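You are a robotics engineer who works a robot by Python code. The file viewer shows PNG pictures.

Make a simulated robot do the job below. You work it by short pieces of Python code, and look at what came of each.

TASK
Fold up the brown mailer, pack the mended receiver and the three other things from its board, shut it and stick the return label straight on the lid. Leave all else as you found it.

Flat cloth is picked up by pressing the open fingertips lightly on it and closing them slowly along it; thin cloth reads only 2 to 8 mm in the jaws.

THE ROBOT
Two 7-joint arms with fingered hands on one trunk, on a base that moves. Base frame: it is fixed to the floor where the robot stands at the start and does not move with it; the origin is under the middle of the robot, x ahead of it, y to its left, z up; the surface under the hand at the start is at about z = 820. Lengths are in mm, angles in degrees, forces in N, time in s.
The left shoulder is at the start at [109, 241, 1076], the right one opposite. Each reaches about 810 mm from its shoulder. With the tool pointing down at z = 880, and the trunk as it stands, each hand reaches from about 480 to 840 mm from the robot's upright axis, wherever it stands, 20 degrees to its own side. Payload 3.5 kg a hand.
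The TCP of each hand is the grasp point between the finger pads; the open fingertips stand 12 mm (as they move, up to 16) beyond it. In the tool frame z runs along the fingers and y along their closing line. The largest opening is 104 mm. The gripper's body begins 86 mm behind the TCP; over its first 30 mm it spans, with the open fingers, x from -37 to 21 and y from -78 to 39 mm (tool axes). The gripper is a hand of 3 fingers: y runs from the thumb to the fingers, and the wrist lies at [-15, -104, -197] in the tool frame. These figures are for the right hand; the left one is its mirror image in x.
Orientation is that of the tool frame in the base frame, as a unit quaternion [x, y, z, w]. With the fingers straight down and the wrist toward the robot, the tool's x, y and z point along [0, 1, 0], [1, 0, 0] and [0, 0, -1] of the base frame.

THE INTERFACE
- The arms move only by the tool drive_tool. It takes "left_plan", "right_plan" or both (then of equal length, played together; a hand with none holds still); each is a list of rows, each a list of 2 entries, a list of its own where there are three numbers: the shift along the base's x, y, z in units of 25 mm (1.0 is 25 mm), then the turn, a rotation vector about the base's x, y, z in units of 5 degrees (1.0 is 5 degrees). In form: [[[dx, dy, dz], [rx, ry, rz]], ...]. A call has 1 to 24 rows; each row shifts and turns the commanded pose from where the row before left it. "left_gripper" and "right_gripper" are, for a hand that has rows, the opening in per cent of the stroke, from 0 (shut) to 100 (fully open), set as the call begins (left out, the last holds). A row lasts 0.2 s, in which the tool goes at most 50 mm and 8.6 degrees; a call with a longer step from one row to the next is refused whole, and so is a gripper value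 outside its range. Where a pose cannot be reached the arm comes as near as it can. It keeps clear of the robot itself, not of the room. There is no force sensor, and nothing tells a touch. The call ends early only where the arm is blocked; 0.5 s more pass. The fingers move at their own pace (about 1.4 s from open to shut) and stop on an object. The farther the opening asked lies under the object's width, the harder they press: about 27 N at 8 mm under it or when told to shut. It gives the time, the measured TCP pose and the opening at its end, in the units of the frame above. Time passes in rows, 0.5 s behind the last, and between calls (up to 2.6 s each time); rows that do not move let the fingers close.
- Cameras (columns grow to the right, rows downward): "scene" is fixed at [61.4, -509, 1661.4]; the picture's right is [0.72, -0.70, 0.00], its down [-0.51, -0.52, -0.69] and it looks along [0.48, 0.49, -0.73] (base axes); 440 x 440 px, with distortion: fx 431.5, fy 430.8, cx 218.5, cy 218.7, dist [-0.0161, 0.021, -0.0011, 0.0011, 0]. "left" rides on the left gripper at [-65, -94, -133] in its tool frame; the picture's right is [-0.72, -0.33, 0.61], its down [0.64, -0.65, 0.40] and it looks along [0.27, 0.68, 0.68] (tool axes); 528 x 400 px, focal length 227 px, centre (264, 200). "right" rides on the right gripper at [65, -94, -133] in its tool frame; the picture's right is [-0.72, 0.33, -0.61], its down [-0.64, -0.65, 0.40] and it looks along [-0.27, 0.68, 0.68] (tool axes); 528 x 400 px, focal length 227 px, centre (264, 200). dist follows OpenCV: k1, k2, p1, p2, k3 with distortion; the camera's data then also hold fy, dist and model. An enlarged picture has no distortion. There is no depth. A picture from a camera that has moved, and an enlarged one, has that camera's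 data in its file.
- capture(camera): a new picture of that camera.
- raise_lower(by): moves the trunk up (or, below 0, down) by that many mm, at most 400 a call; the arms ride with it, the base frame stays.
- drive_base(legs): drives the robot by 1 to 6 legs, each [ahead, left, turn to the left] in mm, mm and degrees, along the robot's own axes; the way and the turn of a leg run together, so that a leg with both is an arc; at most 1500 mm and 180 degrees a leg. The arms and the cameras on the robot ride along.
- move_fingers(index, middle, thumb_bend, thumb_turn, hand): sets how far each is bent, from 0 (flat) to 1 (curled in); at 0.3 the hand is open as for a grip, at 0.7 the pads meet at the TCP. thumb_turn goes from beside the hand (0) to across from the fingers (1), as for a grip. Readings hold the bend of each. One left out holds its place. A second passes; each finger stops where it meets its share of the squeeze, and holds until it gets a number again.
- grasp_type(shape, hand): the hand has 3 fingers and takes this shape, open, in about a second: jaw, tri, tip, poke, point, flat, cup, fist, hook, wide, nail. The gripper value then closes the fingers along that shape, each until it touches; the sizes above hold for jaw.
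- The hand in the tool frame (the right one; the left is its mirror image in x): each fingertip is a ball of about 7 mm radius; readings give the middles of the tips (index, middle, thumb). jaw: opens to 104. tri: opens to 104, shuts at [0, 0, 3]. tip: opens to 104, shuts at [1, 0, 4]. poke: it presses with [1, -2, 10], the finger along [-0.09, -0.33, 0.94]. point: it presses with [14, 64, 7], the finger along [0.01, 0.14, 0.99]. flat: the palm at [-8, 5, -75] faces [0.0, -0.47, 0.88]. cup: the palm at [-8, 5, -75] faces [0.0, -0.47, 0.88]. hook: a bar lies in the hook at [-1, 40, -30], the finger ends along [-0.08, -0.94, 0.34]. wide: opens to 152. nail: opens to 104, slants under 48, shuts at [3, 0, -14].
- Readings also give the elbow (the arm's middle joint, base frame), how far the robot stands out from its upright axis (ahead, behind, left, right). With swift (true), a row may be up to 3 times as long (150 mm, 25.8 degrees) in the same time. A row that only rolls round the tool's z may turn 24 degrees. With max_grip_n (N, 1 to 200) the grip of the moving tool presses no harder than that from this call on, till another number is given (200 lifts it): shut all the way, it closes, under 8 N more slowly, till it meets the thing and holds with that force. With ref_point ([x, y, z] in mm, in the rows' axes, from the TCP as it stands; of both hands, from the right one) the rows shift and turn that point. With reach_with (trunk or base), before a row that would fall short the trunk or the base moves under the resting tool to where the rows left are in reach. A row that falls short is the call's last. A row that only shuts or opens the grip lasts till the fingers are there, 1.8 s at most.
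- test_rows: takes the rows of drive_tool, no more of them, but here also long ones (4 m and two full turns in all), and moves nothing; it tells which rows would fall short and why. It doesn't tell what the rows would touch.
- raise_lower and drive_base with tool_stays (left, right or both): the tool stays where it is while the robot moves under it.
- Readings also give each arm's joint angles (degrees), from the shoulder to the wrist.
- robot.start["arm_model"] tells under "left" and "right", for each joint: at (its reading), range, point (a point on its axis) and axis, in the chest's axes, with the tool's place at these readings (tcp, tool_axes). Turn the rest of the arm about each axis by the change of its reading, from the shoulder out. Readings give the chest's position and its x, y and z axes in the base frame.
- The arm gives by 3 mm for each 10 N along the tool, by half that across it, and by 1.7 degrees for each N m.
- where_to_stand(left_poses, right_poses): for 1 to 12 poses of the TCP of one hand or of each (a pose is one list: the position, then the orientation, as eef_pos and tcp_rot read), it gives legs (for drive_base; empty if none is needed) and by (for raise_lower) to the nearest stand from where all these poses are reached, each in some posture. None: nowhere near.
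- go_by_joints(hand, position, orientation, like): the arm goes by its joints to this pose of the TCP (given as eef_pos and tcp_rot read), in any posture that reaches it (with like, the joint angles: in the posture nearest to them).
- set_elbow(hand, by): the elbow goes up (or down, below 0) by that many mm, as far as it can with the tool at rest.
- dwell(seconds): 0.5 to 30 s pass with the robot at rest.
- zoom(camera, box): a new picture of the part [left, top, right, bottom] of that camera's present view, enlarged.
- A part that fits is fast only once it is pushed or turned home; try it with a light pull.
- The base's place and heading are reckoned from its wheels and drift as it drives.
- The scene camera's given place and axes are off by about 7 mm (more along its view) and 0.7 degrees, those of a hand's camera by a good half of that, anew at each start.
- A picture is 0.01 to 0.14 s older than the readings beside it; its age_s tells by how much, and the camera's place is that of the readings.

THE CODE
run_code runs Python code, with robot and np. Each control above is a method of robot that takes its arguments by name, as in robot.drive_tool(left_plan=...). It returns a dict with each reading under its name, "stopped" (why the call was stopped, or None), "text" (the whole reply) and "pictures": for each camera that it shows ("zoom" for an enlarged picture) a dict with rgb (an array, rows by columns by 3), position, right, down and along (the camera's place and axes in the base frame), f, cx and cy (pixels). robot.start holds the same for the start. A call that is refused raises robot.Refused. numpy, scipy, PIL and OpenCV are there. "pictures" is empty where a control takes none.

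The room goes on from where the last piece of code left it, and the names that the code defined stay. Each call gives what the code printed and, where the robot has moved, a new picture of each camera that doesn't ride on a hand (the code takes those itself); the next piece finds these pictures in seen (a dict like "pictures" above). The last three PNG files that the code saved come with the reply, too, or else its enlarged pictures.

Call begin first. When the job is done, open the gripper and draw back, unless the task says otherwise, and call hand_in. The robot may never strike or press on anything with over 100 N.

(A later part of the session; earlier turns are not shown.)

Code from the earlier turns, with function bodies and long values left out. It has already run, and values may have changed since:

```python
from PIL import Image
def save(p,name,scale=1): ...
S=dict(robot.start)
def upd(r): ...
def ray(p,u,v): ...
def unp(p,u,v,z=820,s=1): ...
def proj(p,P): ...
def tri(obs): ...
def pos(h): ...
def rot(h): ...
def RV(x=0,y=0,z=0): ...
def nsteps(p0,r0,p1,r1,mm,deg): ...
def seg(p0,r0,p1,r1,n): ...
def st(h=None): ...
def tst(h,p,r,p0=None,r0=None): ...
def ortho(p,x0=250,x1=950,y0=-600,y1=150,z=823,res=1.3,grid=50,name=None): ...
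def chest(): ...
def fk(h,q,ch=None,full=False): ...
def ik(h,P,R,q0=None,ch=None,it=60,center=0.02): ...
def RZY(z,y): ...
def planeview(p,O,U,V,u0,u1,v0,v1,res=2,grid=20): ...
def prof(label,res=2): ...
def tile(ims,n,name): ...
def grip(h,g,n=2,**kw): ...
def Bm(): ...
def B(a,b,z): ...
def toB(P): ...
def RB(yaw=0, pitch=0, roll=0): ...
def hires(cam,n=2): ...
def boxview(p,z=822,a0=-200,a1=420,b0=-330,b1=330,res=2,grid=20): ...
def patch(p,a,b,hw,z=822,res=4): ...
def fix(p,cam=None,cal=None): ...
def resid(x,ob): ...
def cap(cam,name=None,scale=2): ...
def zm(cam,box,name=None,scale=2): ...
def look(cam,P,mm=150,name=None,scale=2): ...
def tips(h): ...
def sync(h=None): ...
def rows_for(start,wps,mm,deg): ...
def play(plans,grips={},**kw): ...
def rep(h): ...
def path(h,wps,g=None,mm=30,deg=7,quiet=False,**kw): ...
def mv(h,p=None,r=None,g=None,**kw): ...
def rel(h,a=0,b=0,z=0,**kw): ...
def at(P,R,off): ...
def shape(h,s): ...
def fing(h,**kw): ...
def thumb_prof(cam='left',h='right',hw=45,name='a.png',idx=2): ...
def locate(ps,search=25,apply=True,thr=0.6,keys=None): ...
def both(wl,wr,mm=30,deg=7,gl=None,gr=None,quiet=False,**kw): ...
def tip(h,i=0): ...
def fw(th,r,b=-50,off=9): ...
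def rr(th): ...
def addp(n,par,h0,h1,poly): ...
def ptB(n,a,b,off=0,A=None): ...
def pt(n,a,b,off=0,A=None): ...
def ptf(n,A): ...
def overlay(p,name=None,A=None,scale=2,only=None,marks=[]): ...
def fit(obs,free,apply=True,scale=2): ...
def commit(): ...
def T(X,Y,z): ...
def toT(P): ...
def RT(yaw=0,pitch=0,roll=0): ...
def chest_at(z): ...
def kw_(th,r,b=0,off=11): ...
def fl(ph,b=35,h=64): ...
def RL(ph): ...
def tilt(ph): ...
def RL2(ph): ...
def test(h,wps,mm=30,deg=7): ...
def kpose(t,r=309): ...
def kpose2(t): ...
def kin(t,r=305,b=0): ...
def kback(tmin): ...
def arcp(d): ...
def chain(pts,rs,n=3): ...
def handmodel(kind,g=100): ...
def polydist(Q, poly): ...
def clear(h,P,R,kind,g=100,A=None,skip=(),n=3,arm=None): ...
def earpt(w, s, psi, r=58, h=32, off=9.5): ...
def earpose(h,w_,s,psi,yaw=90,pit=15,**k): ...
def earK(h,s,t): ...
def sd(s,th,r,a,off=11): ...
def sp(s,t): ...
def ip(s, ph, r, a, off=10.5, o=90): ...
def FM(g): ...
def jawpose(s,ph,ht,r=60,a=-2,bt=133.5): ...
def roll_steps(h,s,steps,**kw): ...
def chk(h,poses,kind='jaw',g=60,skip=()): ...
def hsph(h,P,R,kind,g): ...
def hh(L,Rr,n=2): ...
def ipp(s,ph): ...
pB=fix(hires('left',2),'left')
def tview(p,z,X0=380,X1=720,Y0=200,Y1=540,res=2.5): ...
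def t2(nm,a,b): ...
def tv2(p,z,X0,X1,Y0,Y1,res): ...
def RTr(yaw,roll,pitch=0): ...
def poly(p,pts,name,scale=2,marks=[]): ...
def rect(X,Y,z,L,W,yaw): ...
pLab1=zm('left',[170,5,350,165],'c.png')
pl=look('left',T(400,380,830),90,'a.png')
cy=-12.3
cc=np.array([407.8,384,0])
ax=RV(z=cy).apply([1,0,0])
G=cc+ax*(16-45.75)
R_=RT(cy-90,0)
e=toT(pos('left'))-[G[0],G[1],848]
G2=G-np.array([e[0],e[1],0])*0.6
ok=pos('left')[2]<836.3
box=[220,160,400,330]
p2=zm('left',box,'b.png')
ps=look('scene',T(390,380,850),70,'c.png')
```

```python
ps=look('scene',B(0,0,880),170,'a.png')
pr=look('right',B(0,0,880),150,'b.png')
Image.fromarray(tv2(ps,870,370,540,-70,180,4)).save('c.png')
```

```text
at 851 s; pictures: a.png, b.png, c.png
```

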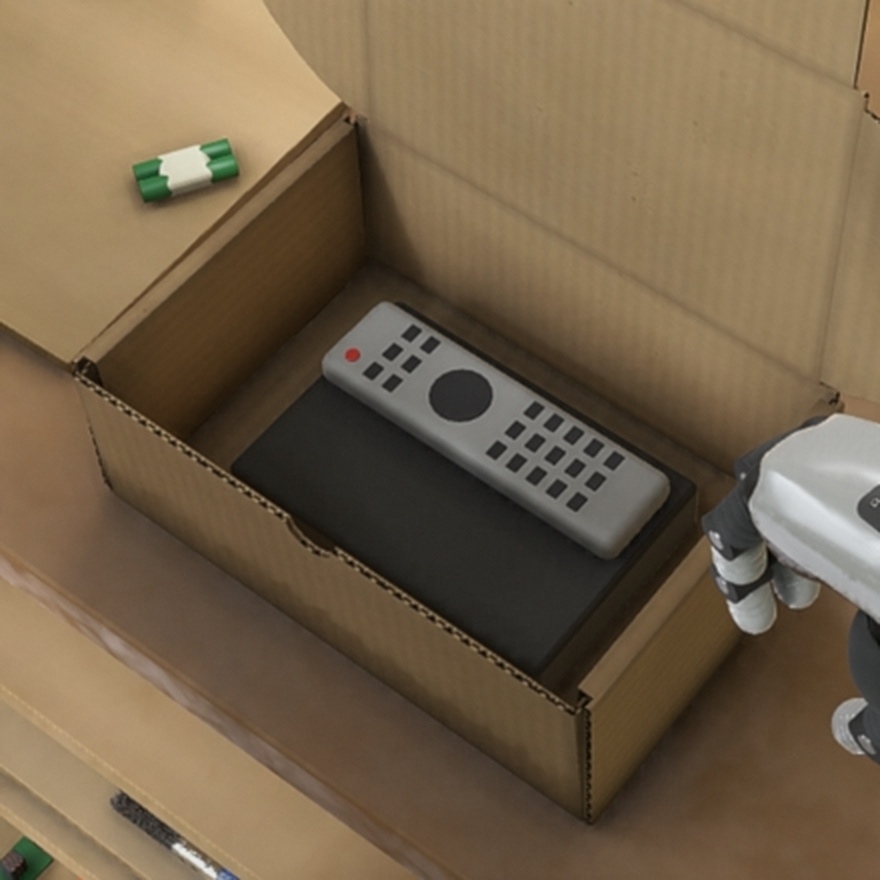

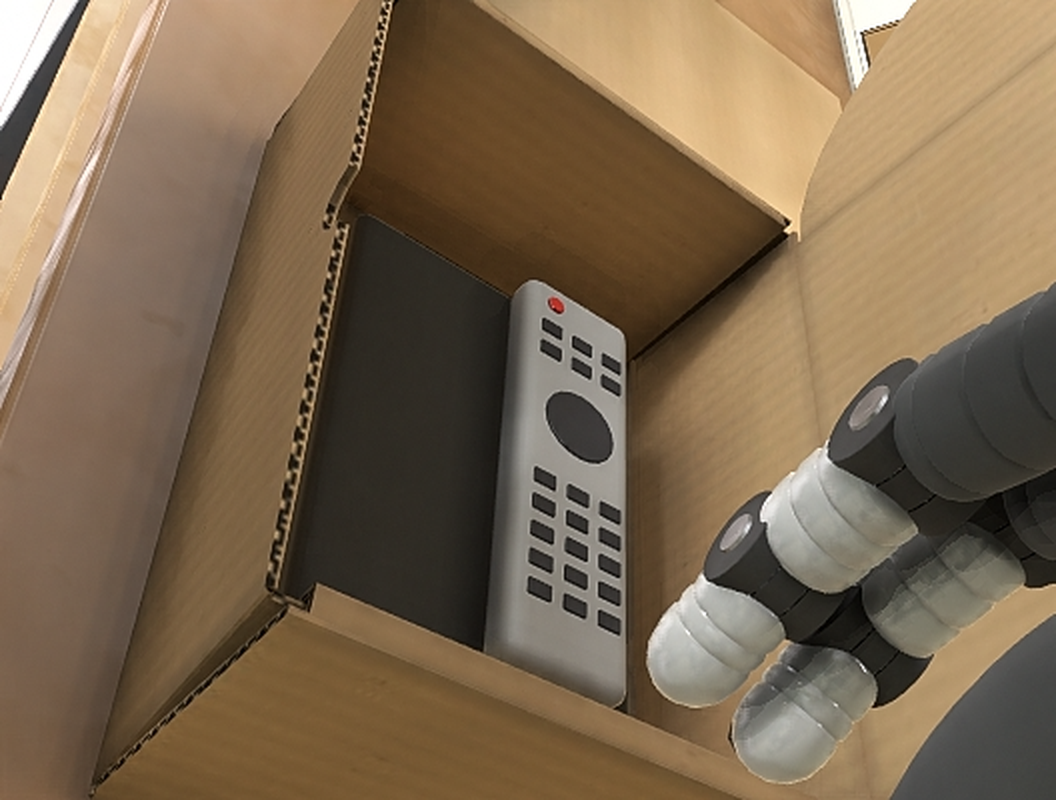

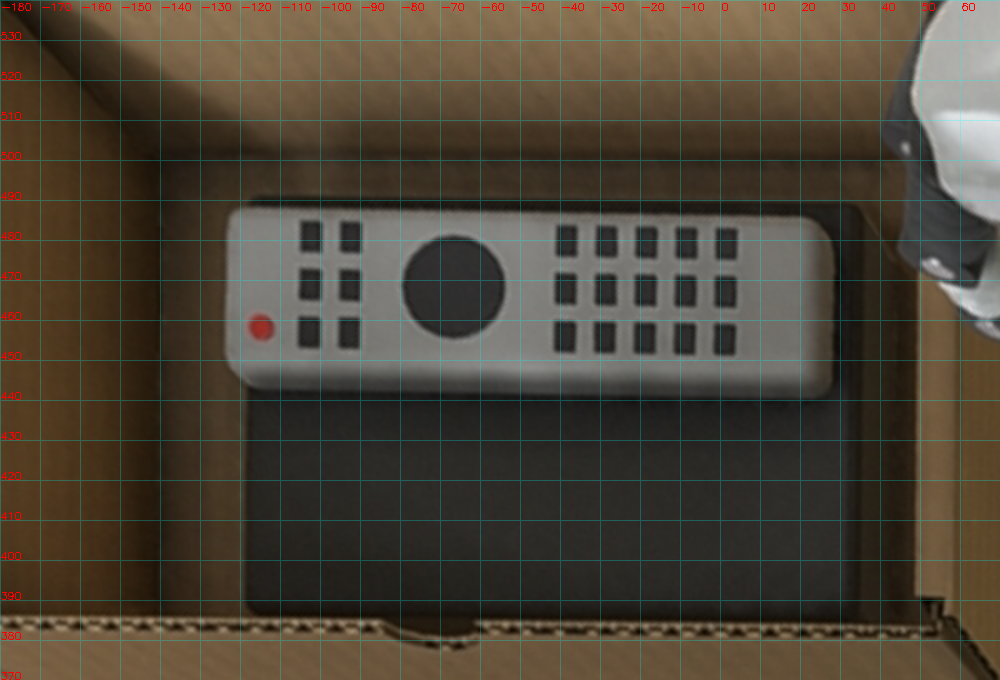

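```python
obs=[(ps,'base',-79,-123,589,822),(ps,'base',-79,121,110,488),(ps,'sR',-79,-210.5,591,706),(ps,'sR',-75,-217,581,686),(ps,'sL',-79,210.5,76,364),(ps,'sL',75,217,347,118),(ps,'F',-166.5,11,286,515),(ps,'F',-166.5,-11,334,551),
 (pr,'base',-79,-123,93,797),(pr,'sR',-79,-210.5,288,607),(pr,'sL',75,217,785,226),(pr,'F',-166.5,11,357,165),(pr,'F',-166.5,-11,330,228),(pr,'base',-79,121,270,135)]
fit(obs,['da','db','rz','F']);commit()
for nm,a,b in (('red',(555,305),(352,354)),('circ',(579,427),(461,395)),('recFL',(367,214),(233,466))):
    X,r=tri([(pr,*a,2),(ps,*b,2)]);print(nm,toB(X),r)
print(toB(unp(ps,696,482,855,2)),toB(unp(ps,233,466,855,2)))
overlay(ps,'a.png');overlay(pr,'b.png')
```

```text
{'da': 7.6, 'db': -1.5, 'rz': -0.3, 'F': 86.4} res [0.7 1.4 1.7 0.9 1.3 4.8 1.3 1.8 0.7 1.6 2.3 1.3 3.  3.5]
{'c': array([407.9, -78.6]), 'yaw': np.float64(9.335973749239884), 'z': 0.0} T [449.6  53.5] -0.3140262507601168
red [  7.2  60.8 871.4] [0.5, 0.5]
circ [ 17.3  12.  872.2] [0.4, 0.4]
recFL [-55.   71.  856.6] [0.1, 0.1]
[ 49.3 -81.3 855. ] [-54.1  71.9 855. ]
at 851 s; pictures: a.png, b.png
```

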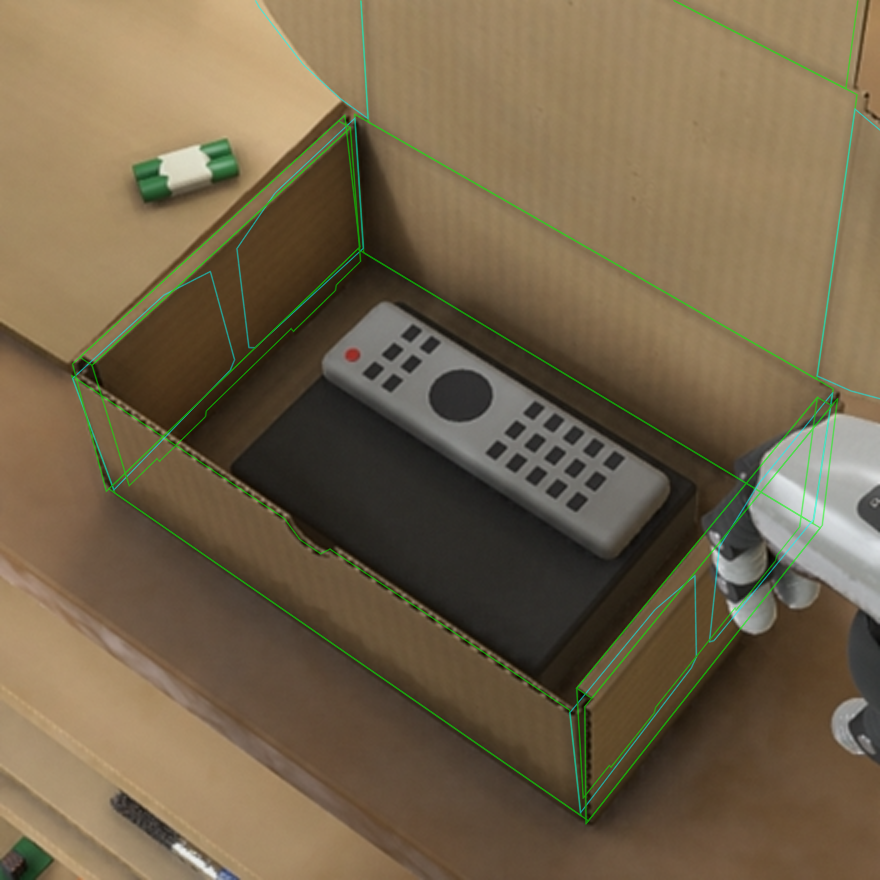

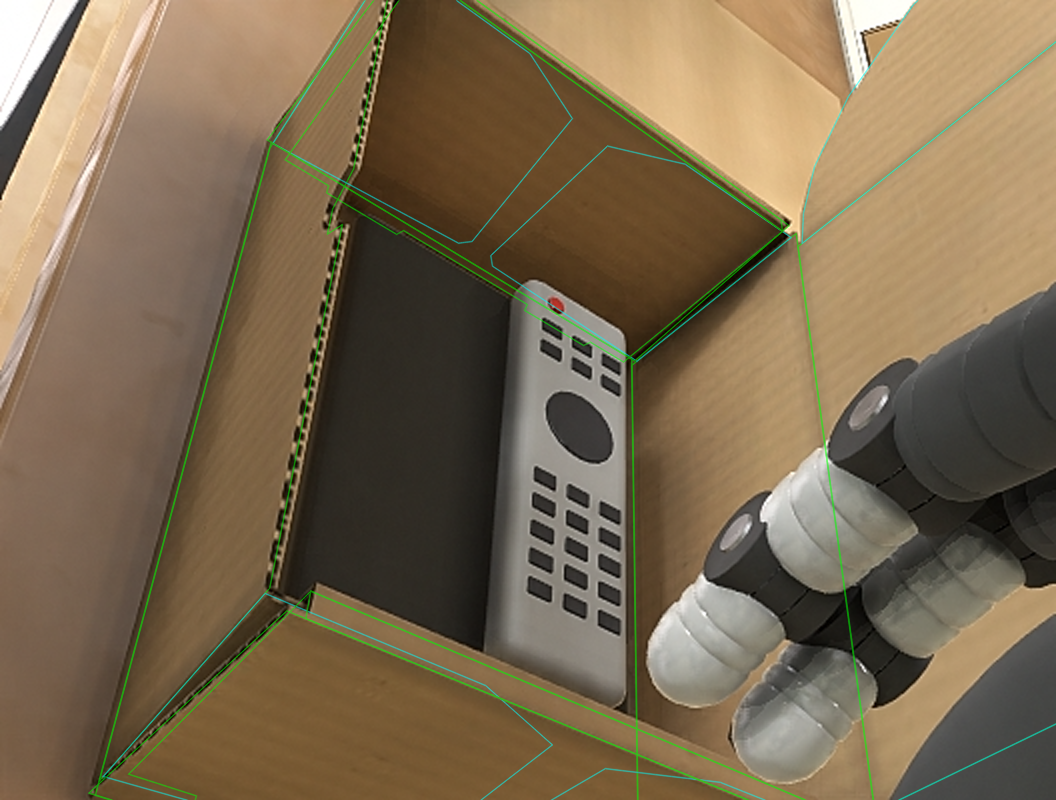

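```python
path('left',[(T(385,340,865),RT(-90)),(T(385,262,865),RT(-90))],mm=15,deg=4,quiet=True);print(S['left_grip_width'])
path('left',[(T(385,262,936),RT(-90))],mm=15,quiet=True);print(S['left_grip_width'])
assert S['left_grip_width']>50
path('left',[(B(-30,120,936),RB(-90)),(B(-17,40,936),RB(-90)),(B(-17,-20,930),RB(-90)),(B(-17,-20,892),RB(-90))],mm=15);print(S['left_grip_width'])
for z in (884,881,878.5,876.5):
    mv('left',B(-17,-20,z),RB(-90),mm=3)
    if toB(pos('left'))[2]-z>1.6: break
ps=look('scene',B(0,0,880),140,'a.png')
pr=look('right',B(0,0,880),110,'b.png')
```

```text
56.2
56.2
left B [-14.9 -20.  891.7] err [ 2.1  0.  -0.3] rot 0.4 w 56.2 J [104, 31, -100, 92, 115, -50, -39] elb [201, 206, 1133]
56.2
left B [-15.5 -18.6 883.8] err [ 1.5  1.4 -0.2] rot 0.4 w 56.2 J [103, 31, -101, 92, 114, -49, -40] elb [200, 205, 1129]
left B [-15.9 -18.1 880.6] err [ 1.1  1.9 -0.4] rot 0.4 w 56.2 J [103, 31, -101, 92, 114, -49, -40] elb [198, 203, 1126]
left B [-16.6 -18.4 879.2] err [0.4 1.6 0.7] rot 0.4 w 56.2 J [102, 31, -101, 91, 114, -49, -40] elb [200, 206, 1125]
left B [-16.2 -18.9 879.1] err [0.8 1.1 2.6] rot 0.5 w 56.2 J [102, 31, -101, 91, 114, -48, -40] elb [198, 207, 1126]
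at 862 s; pictures: scene, a.png, b.png
```

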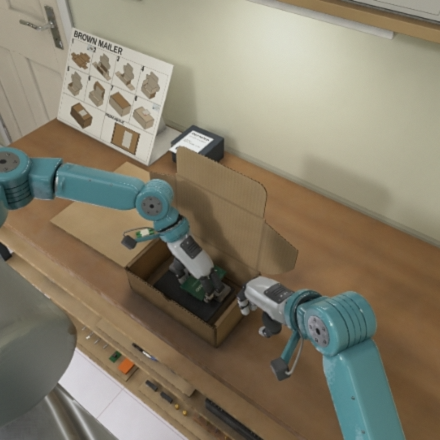

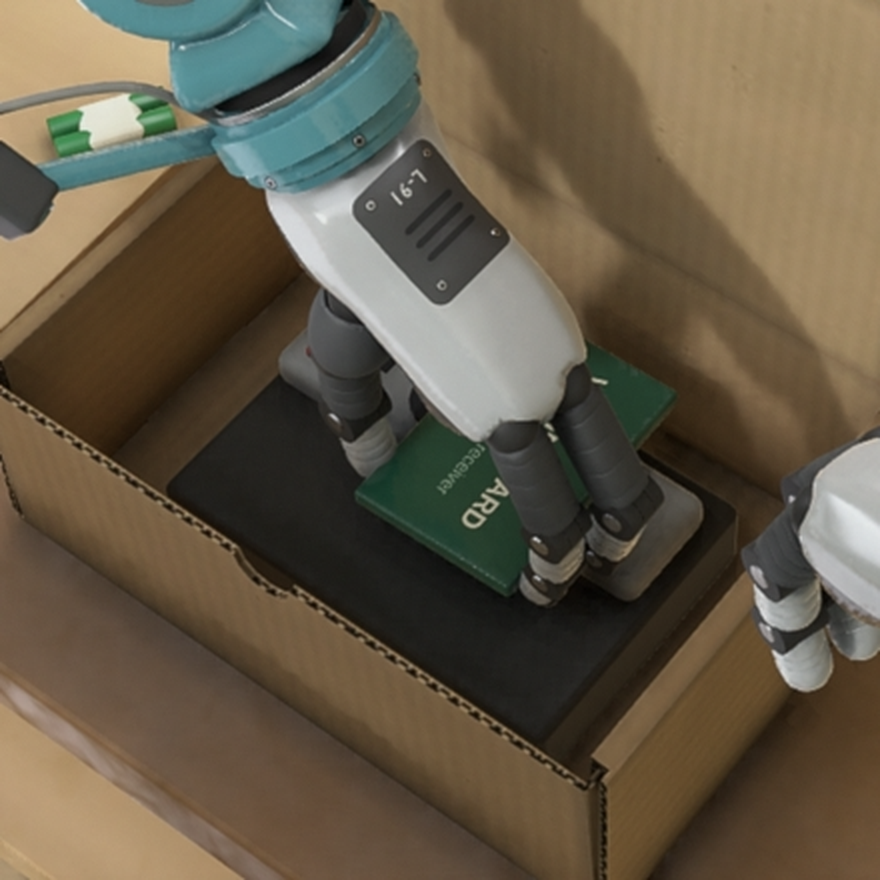

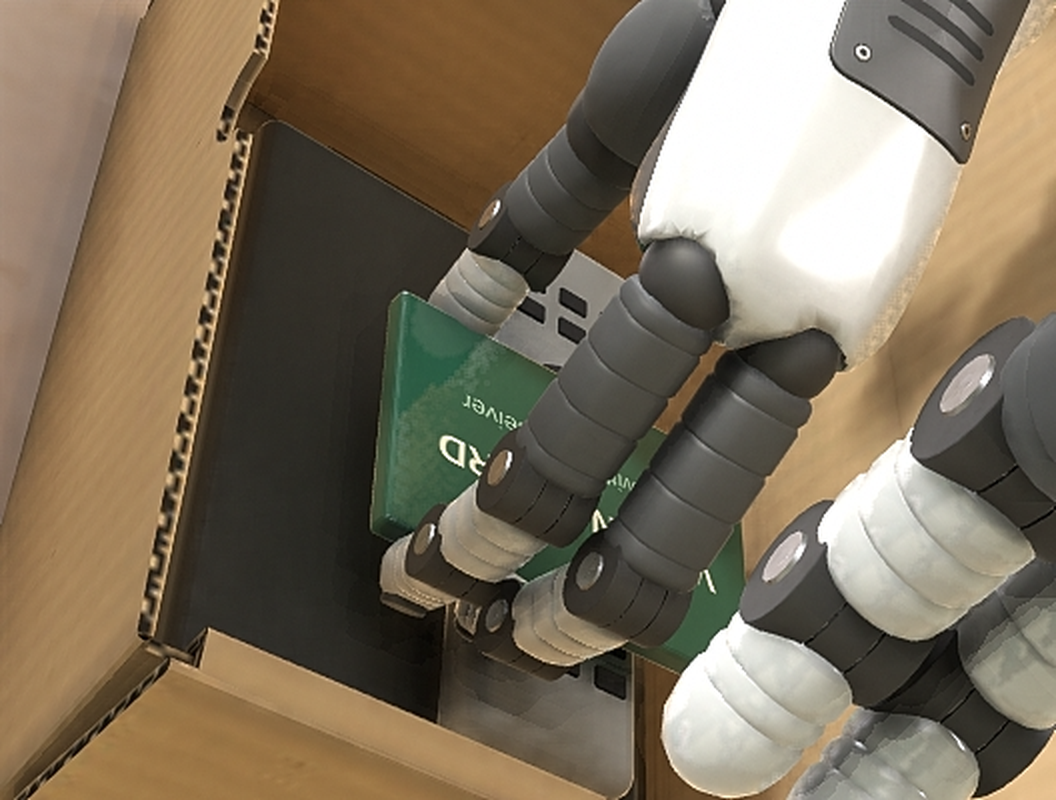

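```python
mv('left',B(-17,-20,879),RB(-90),quiet=True)
grip('left',70,3)
mv('left',B(-17,-20,900),RB(-90),mm=7,quiet=True)
path('left',[(B(-20,-10,950),RB(-90)),(B(-25,150,950),RB(-90))],quiet=True)
mv('left',T(440,300,930),RT(-95),g=36)
ps=look('scene',B(0,0,880),140,'a.png')
pl=look('left',T(511,264,835),50,'b.png')
ps=look('scene',T(511,264,835),60)
Image.fromarray(np.hstack([tv2(pl,838,475,545,230,300,7),tv2(ps,838,475,545,230,300,7)])).save('c.png')
for yaw in (-120,-112,-105):
  for roll in (0,8,15):
    P=T(511.5,264,839);R_=RT(yaw,0,roll);q,e,er,m,pts=ik('left',P,R_);print(yaw,roll,'e %.0f m %.0f'%(e,m),np.round(q).astype(int).tolist(),clear('left',P,R_,'jaw',36,skip=(),n=6).split('table')[-1])
```

```text
left B [-10.6 247.7 929.9] err [ 0.3  1.3 -0.1] rot 0.4 w 35.2 J [105, 60, -95, 81, 128, -79, -77] elb [84, 301, 1132]
-120 0 e 0 m 15 [90, 25, -81, 29, 114, -100, -115]  10 palm-dL 21 middle-dL 27 middle-oL 29
-120 8 e 0 m 24 [88, 35, -78, 46, 116, -91, -113]  10 palm-dL 30 middle-oL 31 middle-eKL 35
-120 15 e 0 m 30 [85, 41, -75, 56, 117, -85, -114]  10 middle-oL 34 middle-eKL 37 palm-dL 40
-112 0 e 0 m 21 [89, 31, -79, 39, 116, -94, -105]  10 palm-dL 20 middle-dL 23 middle-oL 27
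-112 8 e 0 m 30 [86, 39, -77, 54, 117, -85, -104]  10 palm-dL 28 middle-oL 29 middle-dL 32
-112 15 e 0 m 37 [84, 45, -75, 63, 117, -78, -106]  10 middle-oL 31 middle-eKL 35 palm-dL 37
-105 0 e 0 m 27 [88, 35, -79, 46, 117, -88, -96]  10 palm-dL 18 middle-dL 20 middle-oL 27
-105 8 e 0 m 36 [85, 43, -77, 59, 117, -79, -96]  10 palm-dL 25 middle-dL 28 middle-oL 28
-105 15 e 0 m 43 [83, 48, -76, 68, 117, -72, -98]  10 middle-oL 30 middle-eKL 33 palm-dL 34
at 869 s; pictures: scene, a.png, b.png, c.png
```

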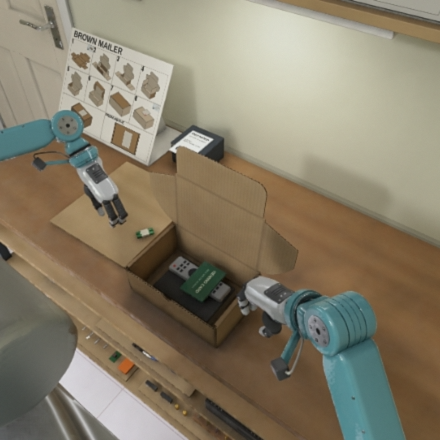

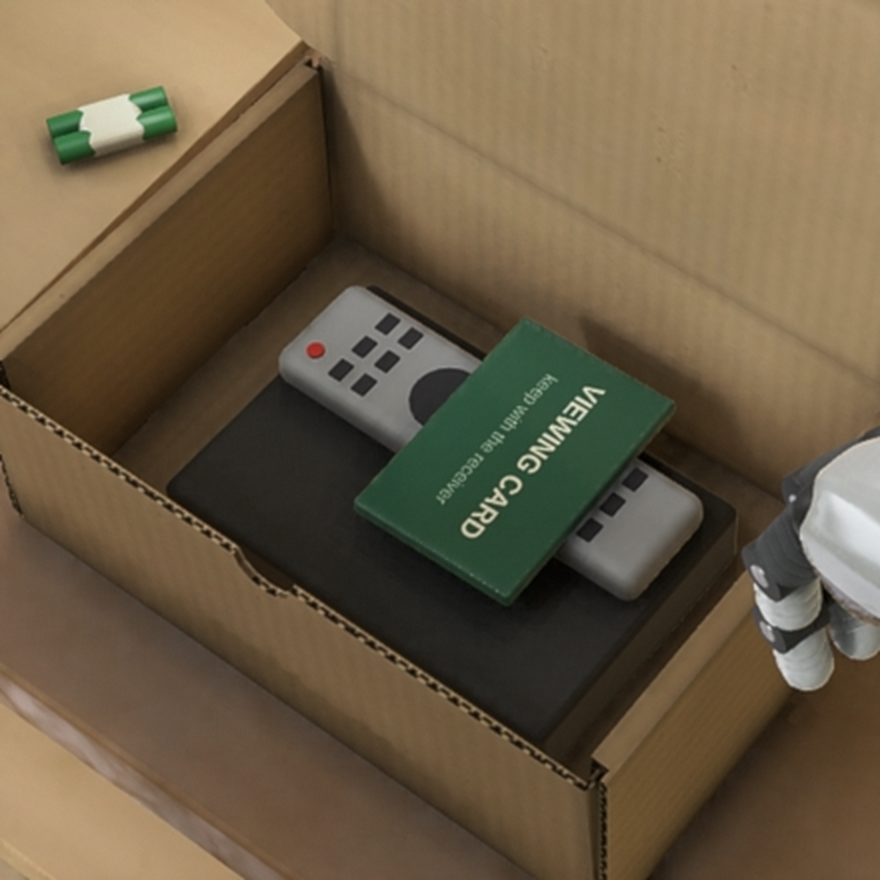

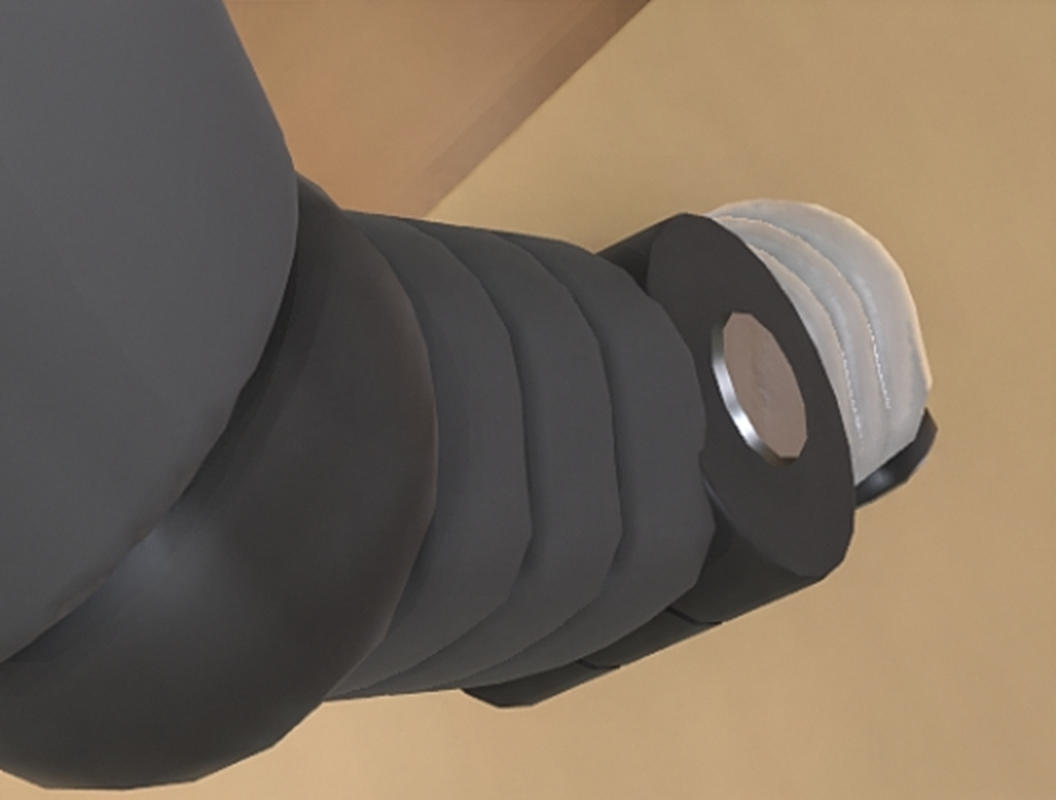

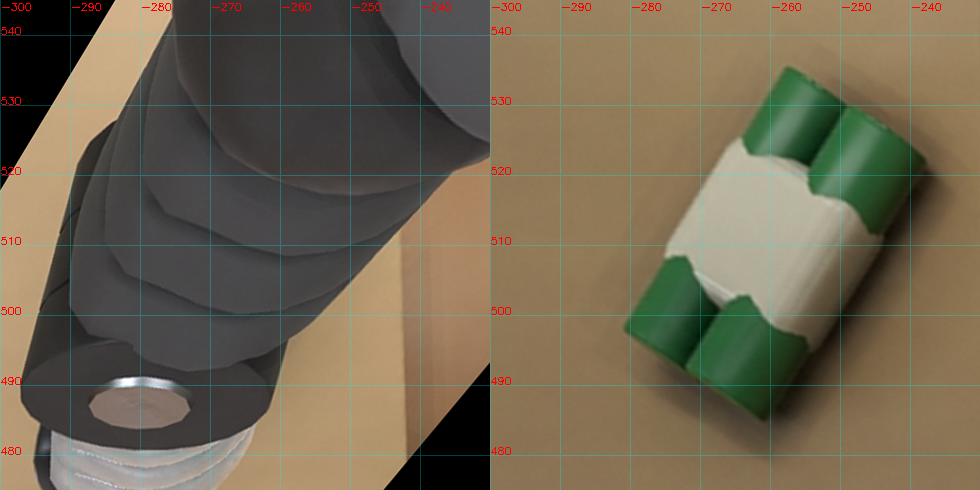

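```python
R_=RT(-120,0,2);G=np.array([511.5,263.5,0])-RV(z=-30).apply([1.5,0,0])
mv('left',T(480,290,885),RT(-112,0,2),quiet=True)
mv('left',T(G[0],G[1],860),R_,mm=15);print(toT(tips('left')))
pl=cap('left');poly(pl,[rect(511.5,263.5,834,44,21,-32)],'a.png',marks=list(tips('left')))
e=toT(pos('left'))-[G[0],G[1],860];G2=G-np.array([e[0],e[1],0])*0.6
mv('left',T(G2[0],G2[1],846),R_,mm=6,quiet=True)
for z in (842,840,838.5,837):
    mv('left',T(G2[0],G2[1],z),R_,mm=4,quiet=True);print(z,toT(pos('left')),toT(tips('left'))[:,2])
    if pos('left')[2]-z>1.0: break
grip('left',0,3,max_grip_n=8);grip('left',0,2);rep('left');print(toT(tips('left')))
rel('left',0,0,16,mm=4)
p1=zm('left',box,'b.png')
upd(robot.dwell(seconds=4));print(S['left_grip_width'])
p1=zm('left',box,'c.png')
```

```text
left B [ 60.8 212.6 859.8] err [ 1.4  1.6 -0.2] rot 0.5 w 37.9 J [95, 29, -92, 35, 126, -96, -114] elb [201, 196, 1095]
[[493.7 246.2 856.2]
 [508.  238.1 856.5]
 [525.5 289.  856.6]]
842 [510.4 264.4 841.2] [837.6 837.9 838. ]
840 [510.5 264.4 840.7] [837.1 837.4 837.5]
838.5 [511.9 264.4 841. ] [837.3 837.6 837.9]
left B [ 62.  211.4 841.4] err [3.3 1.3 2.9] rot 0.2 w 15.3 J [93, 28, -92, 33, 125, -95, -116] elb [206, 187, 1082]
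[[501.  256.6 837. ]
 [515.8 247.4 837.1]
 [522.3 280.9 837.8]]
left B [ 58.9 211.5 854. ] err [ 0.3  1.4 -0.5] rot 0.4 w 14.7 J [94, 29, -91, 36, 125, -96, -114] elb [203, 197, 1086]
14.7
at 881 s; pictures: scene, a.png, b.png, c.png
```

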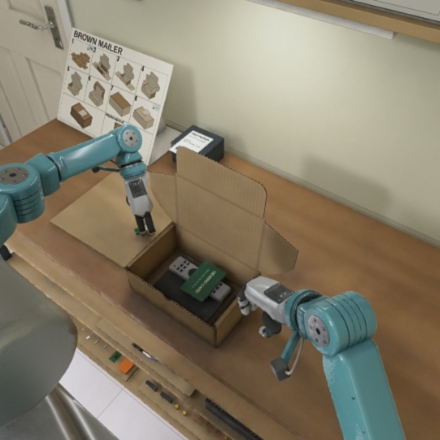

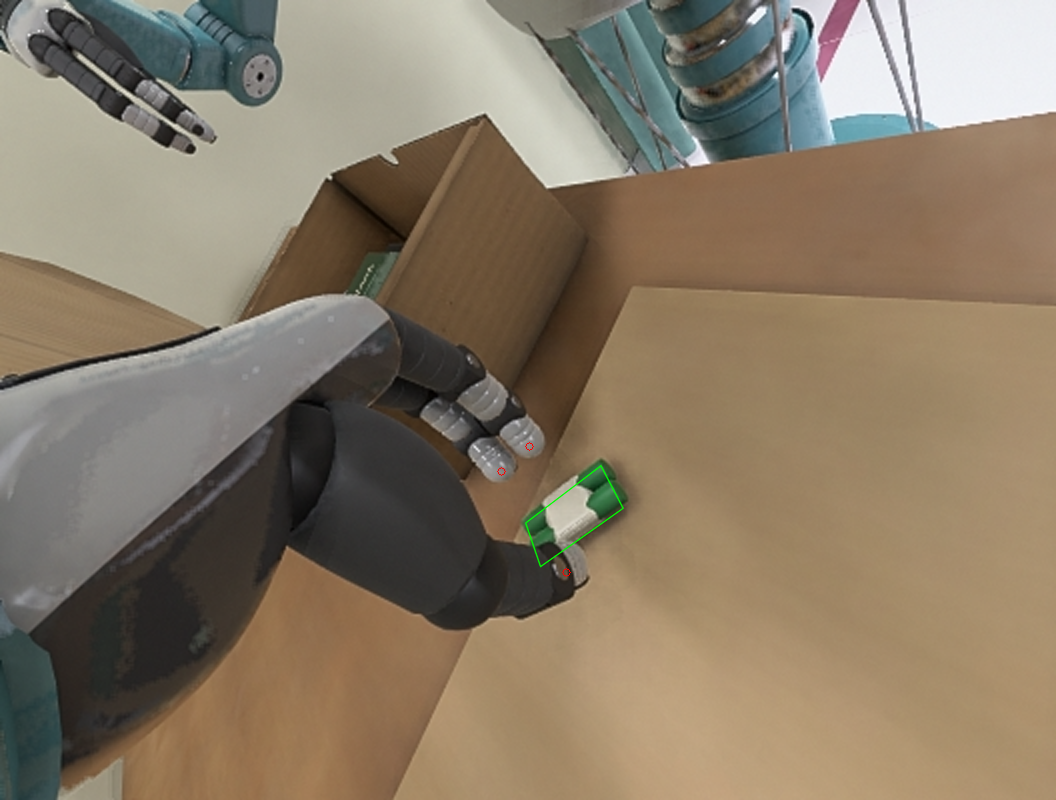

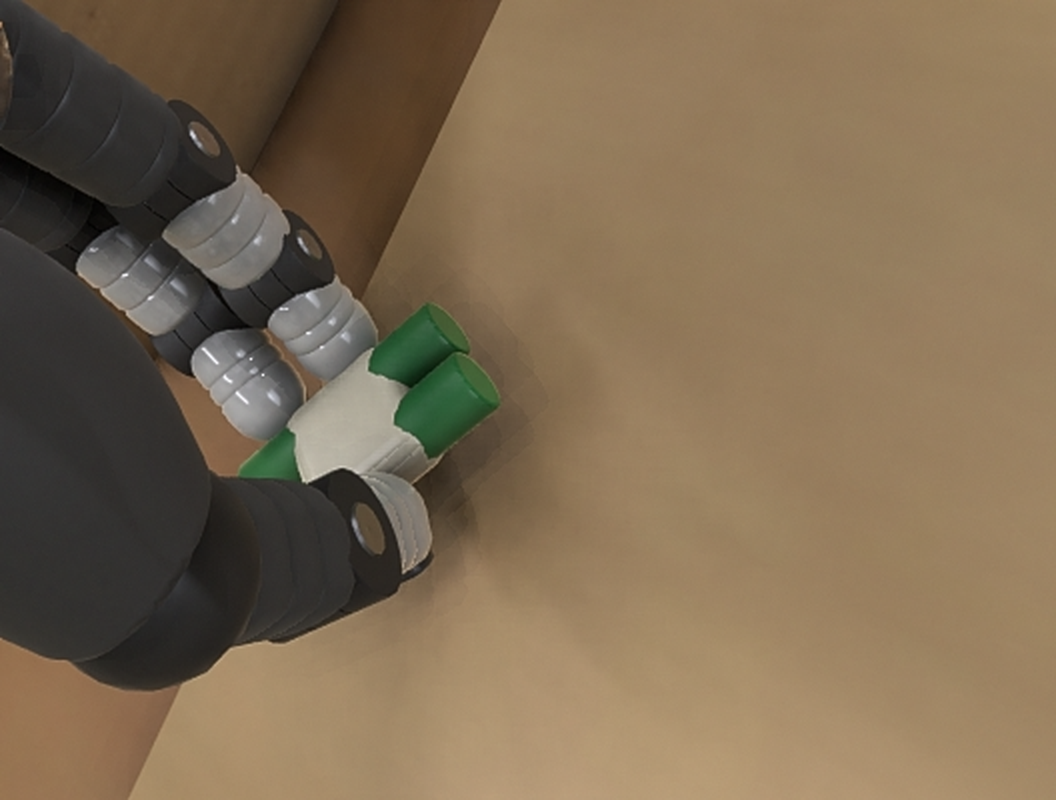

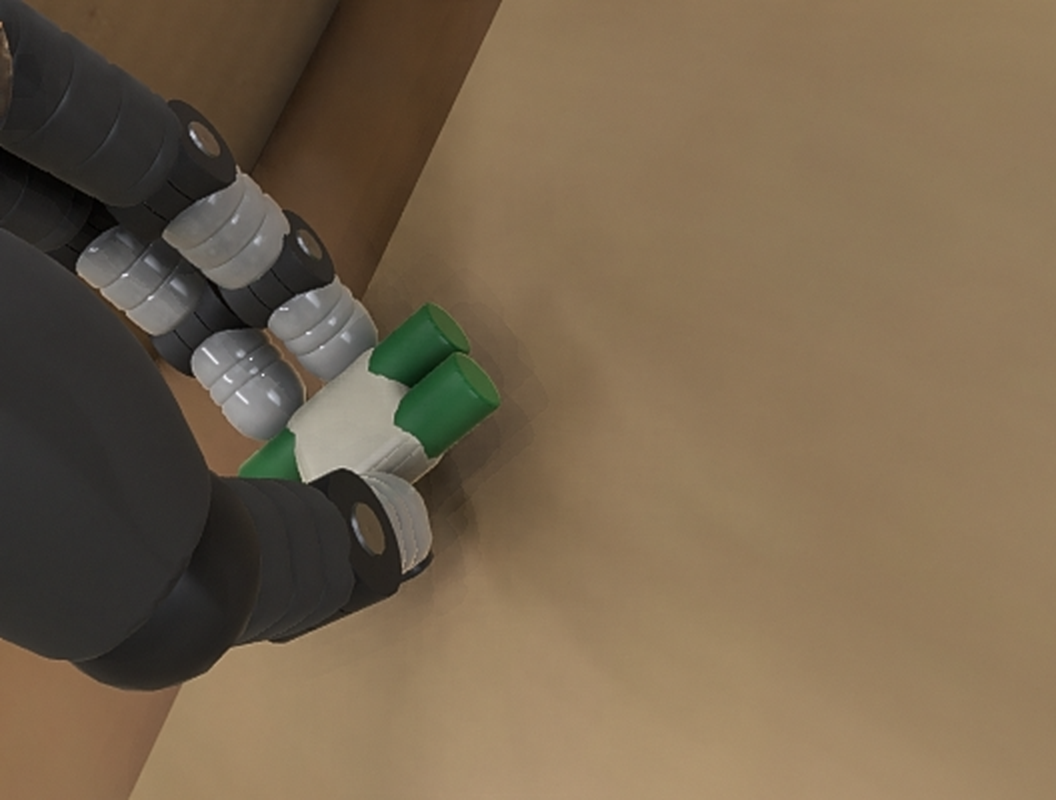

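```python
print(clear('left',B(-30,52,867),RB(-90),'jaw',30,n=3))
path('left',[(T(470,264,865),RT(-110,0,2)),(T(425,255,935),RT(-90))],mm=15,deg=4,quiet=True);print(S['left_grip_width'])
path('left',[(B(-30,52,935),RB(-90)),(B(-30,52,880),RB(-90))],mm=15);print(S['left_grip_width'])
for z in (872,869,867,865,863.5):
    mv('left',B(-30,52,z),RB(-90),mm=3,quiet=True);print(z,toB(pos('left')))
    if toB(pos('left'))[2]-z>1.4: break
w=S['left_grip_width']
grip('left',27,3)
mv('left',B(-30,52,890),RB(-90),mm=7,quiet=True)
path('left',[(B(-30,52,950),RB(-90)),(B(-40,190,980),RB(-80))])
ps=look('scene',B(0,0,880),150,'a.png')
pl=look('left',B(0,0,870),130,'b.png')
```

```text
thumb-iL 10 thumb-sL 11 thumb-eFL 16
14.7
left B [-27.4  54.5 880.2] err [2.6 2.5 0.2] rot 0.5 w 14.7 J [104, 44, -101, 98, 116, -51, -46] elb [157, 252, 1125]
14.7
872 [-26.8  54.  871.1]
869 [-27.7  53.2 867.8]
867 [-27.9  53.1 866.6]
865 [-27.7  54.  865.2]
863.5 [-27.7  53.9 864.9]
left B [-37.6 190.2 979.9] err [ 2.4  0.2 -0.1] rot 0.6 w 29.1 J [114, 64, -96, 101, 123, -67, -48] elb [62, 314, 1155]
at 893 s; pictures: scene, a.png, b.png
```

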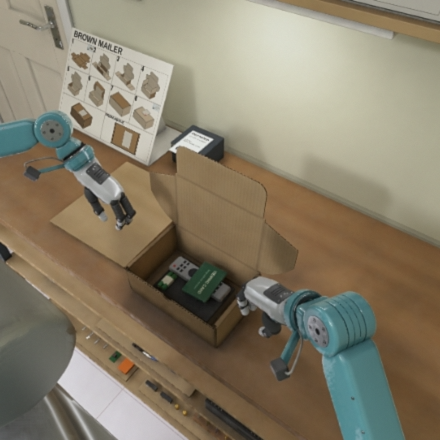

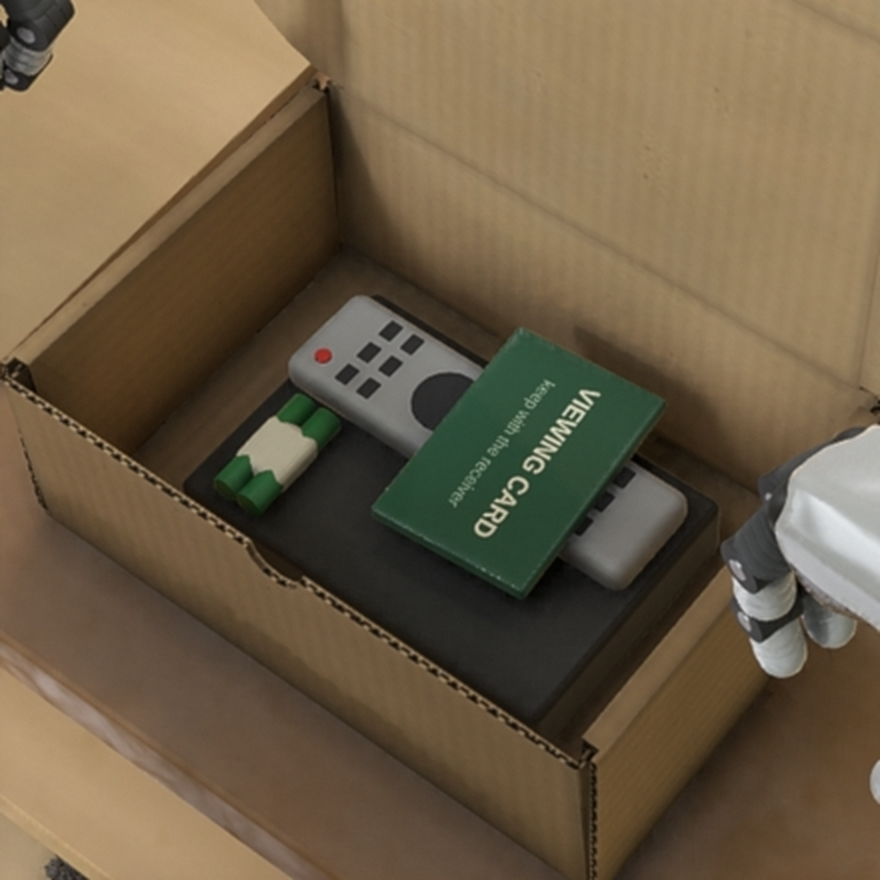

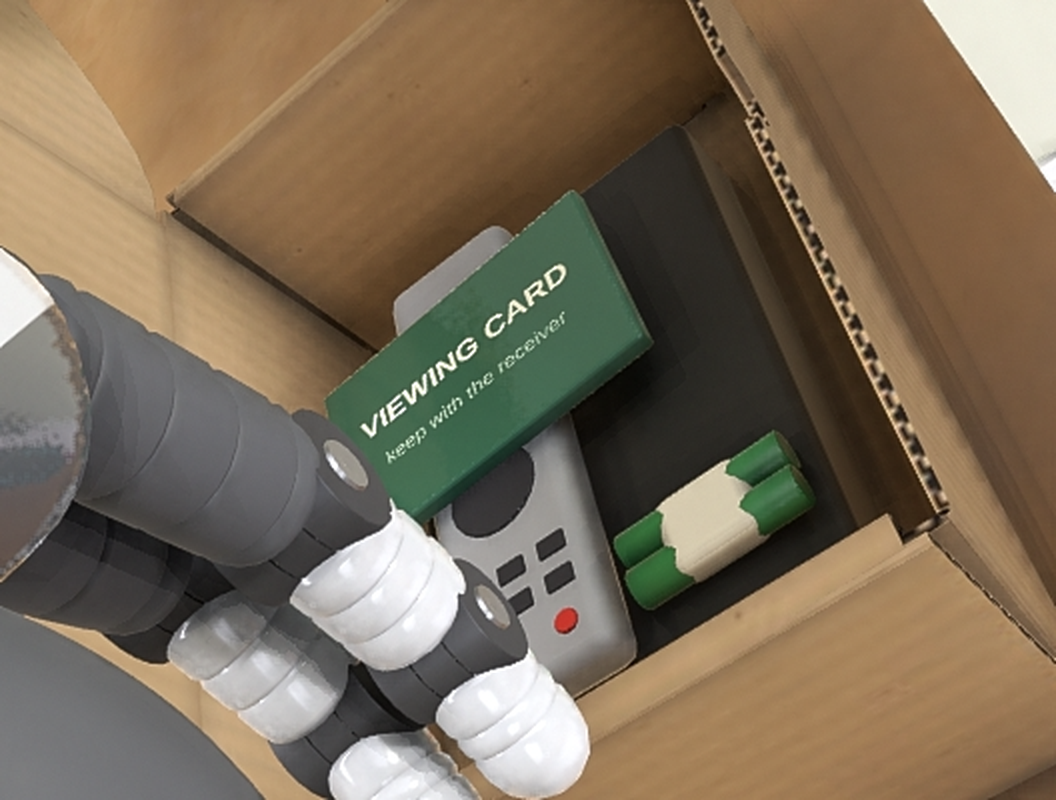

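```python
LB={}
for nm,a,b in (('BR',(459,151),(206,172)),('FR',(652,255),(302,161)),('FL',(359,580),(297,257)),('BL',(255,398),(200,259)),('disp top FR',(668,138),(276,141)),('disp bot FR',(831,415),(341,180)),('disp bot FL',(483,765),(333,293))):
    X,r=tri([(pLab1,*a,2),(pB,*b,1)]);print(nm,toT(X),r);LB[nm]=toT(X)
print(np.linalg.norm(LB['BR']-LB['FR']),np.linalg.norm(LB['FL']-LB['FR']))
ps=cap('scene');pr=cap('right');pl=cap('left')
overlay(ps,'a.png');overlay(pr,'b.png');overlay(pl,'c.png')
```

```text
BR [862.8 310.5 896.6] [1.2, 1.2]
FR [752.1 308.3 895.7] [1.3, 1.3]
FL [749.9 383.7 895.4] [1.7, 1.7]
BL [864.2 386.  895.4] [1.3, 1.3]
disp top FR [785.  288.5 893.6] [1.4, 1.4]
disp bot FR [784.4 288.7 822.7] [1.4, 1.4]
disp bot FL [771.6 400.4 831.4] [0.2, 0.2]
110.72340854779924 75.44814941741062
at 893 s; pictures: a.png, b.png, c.png
```

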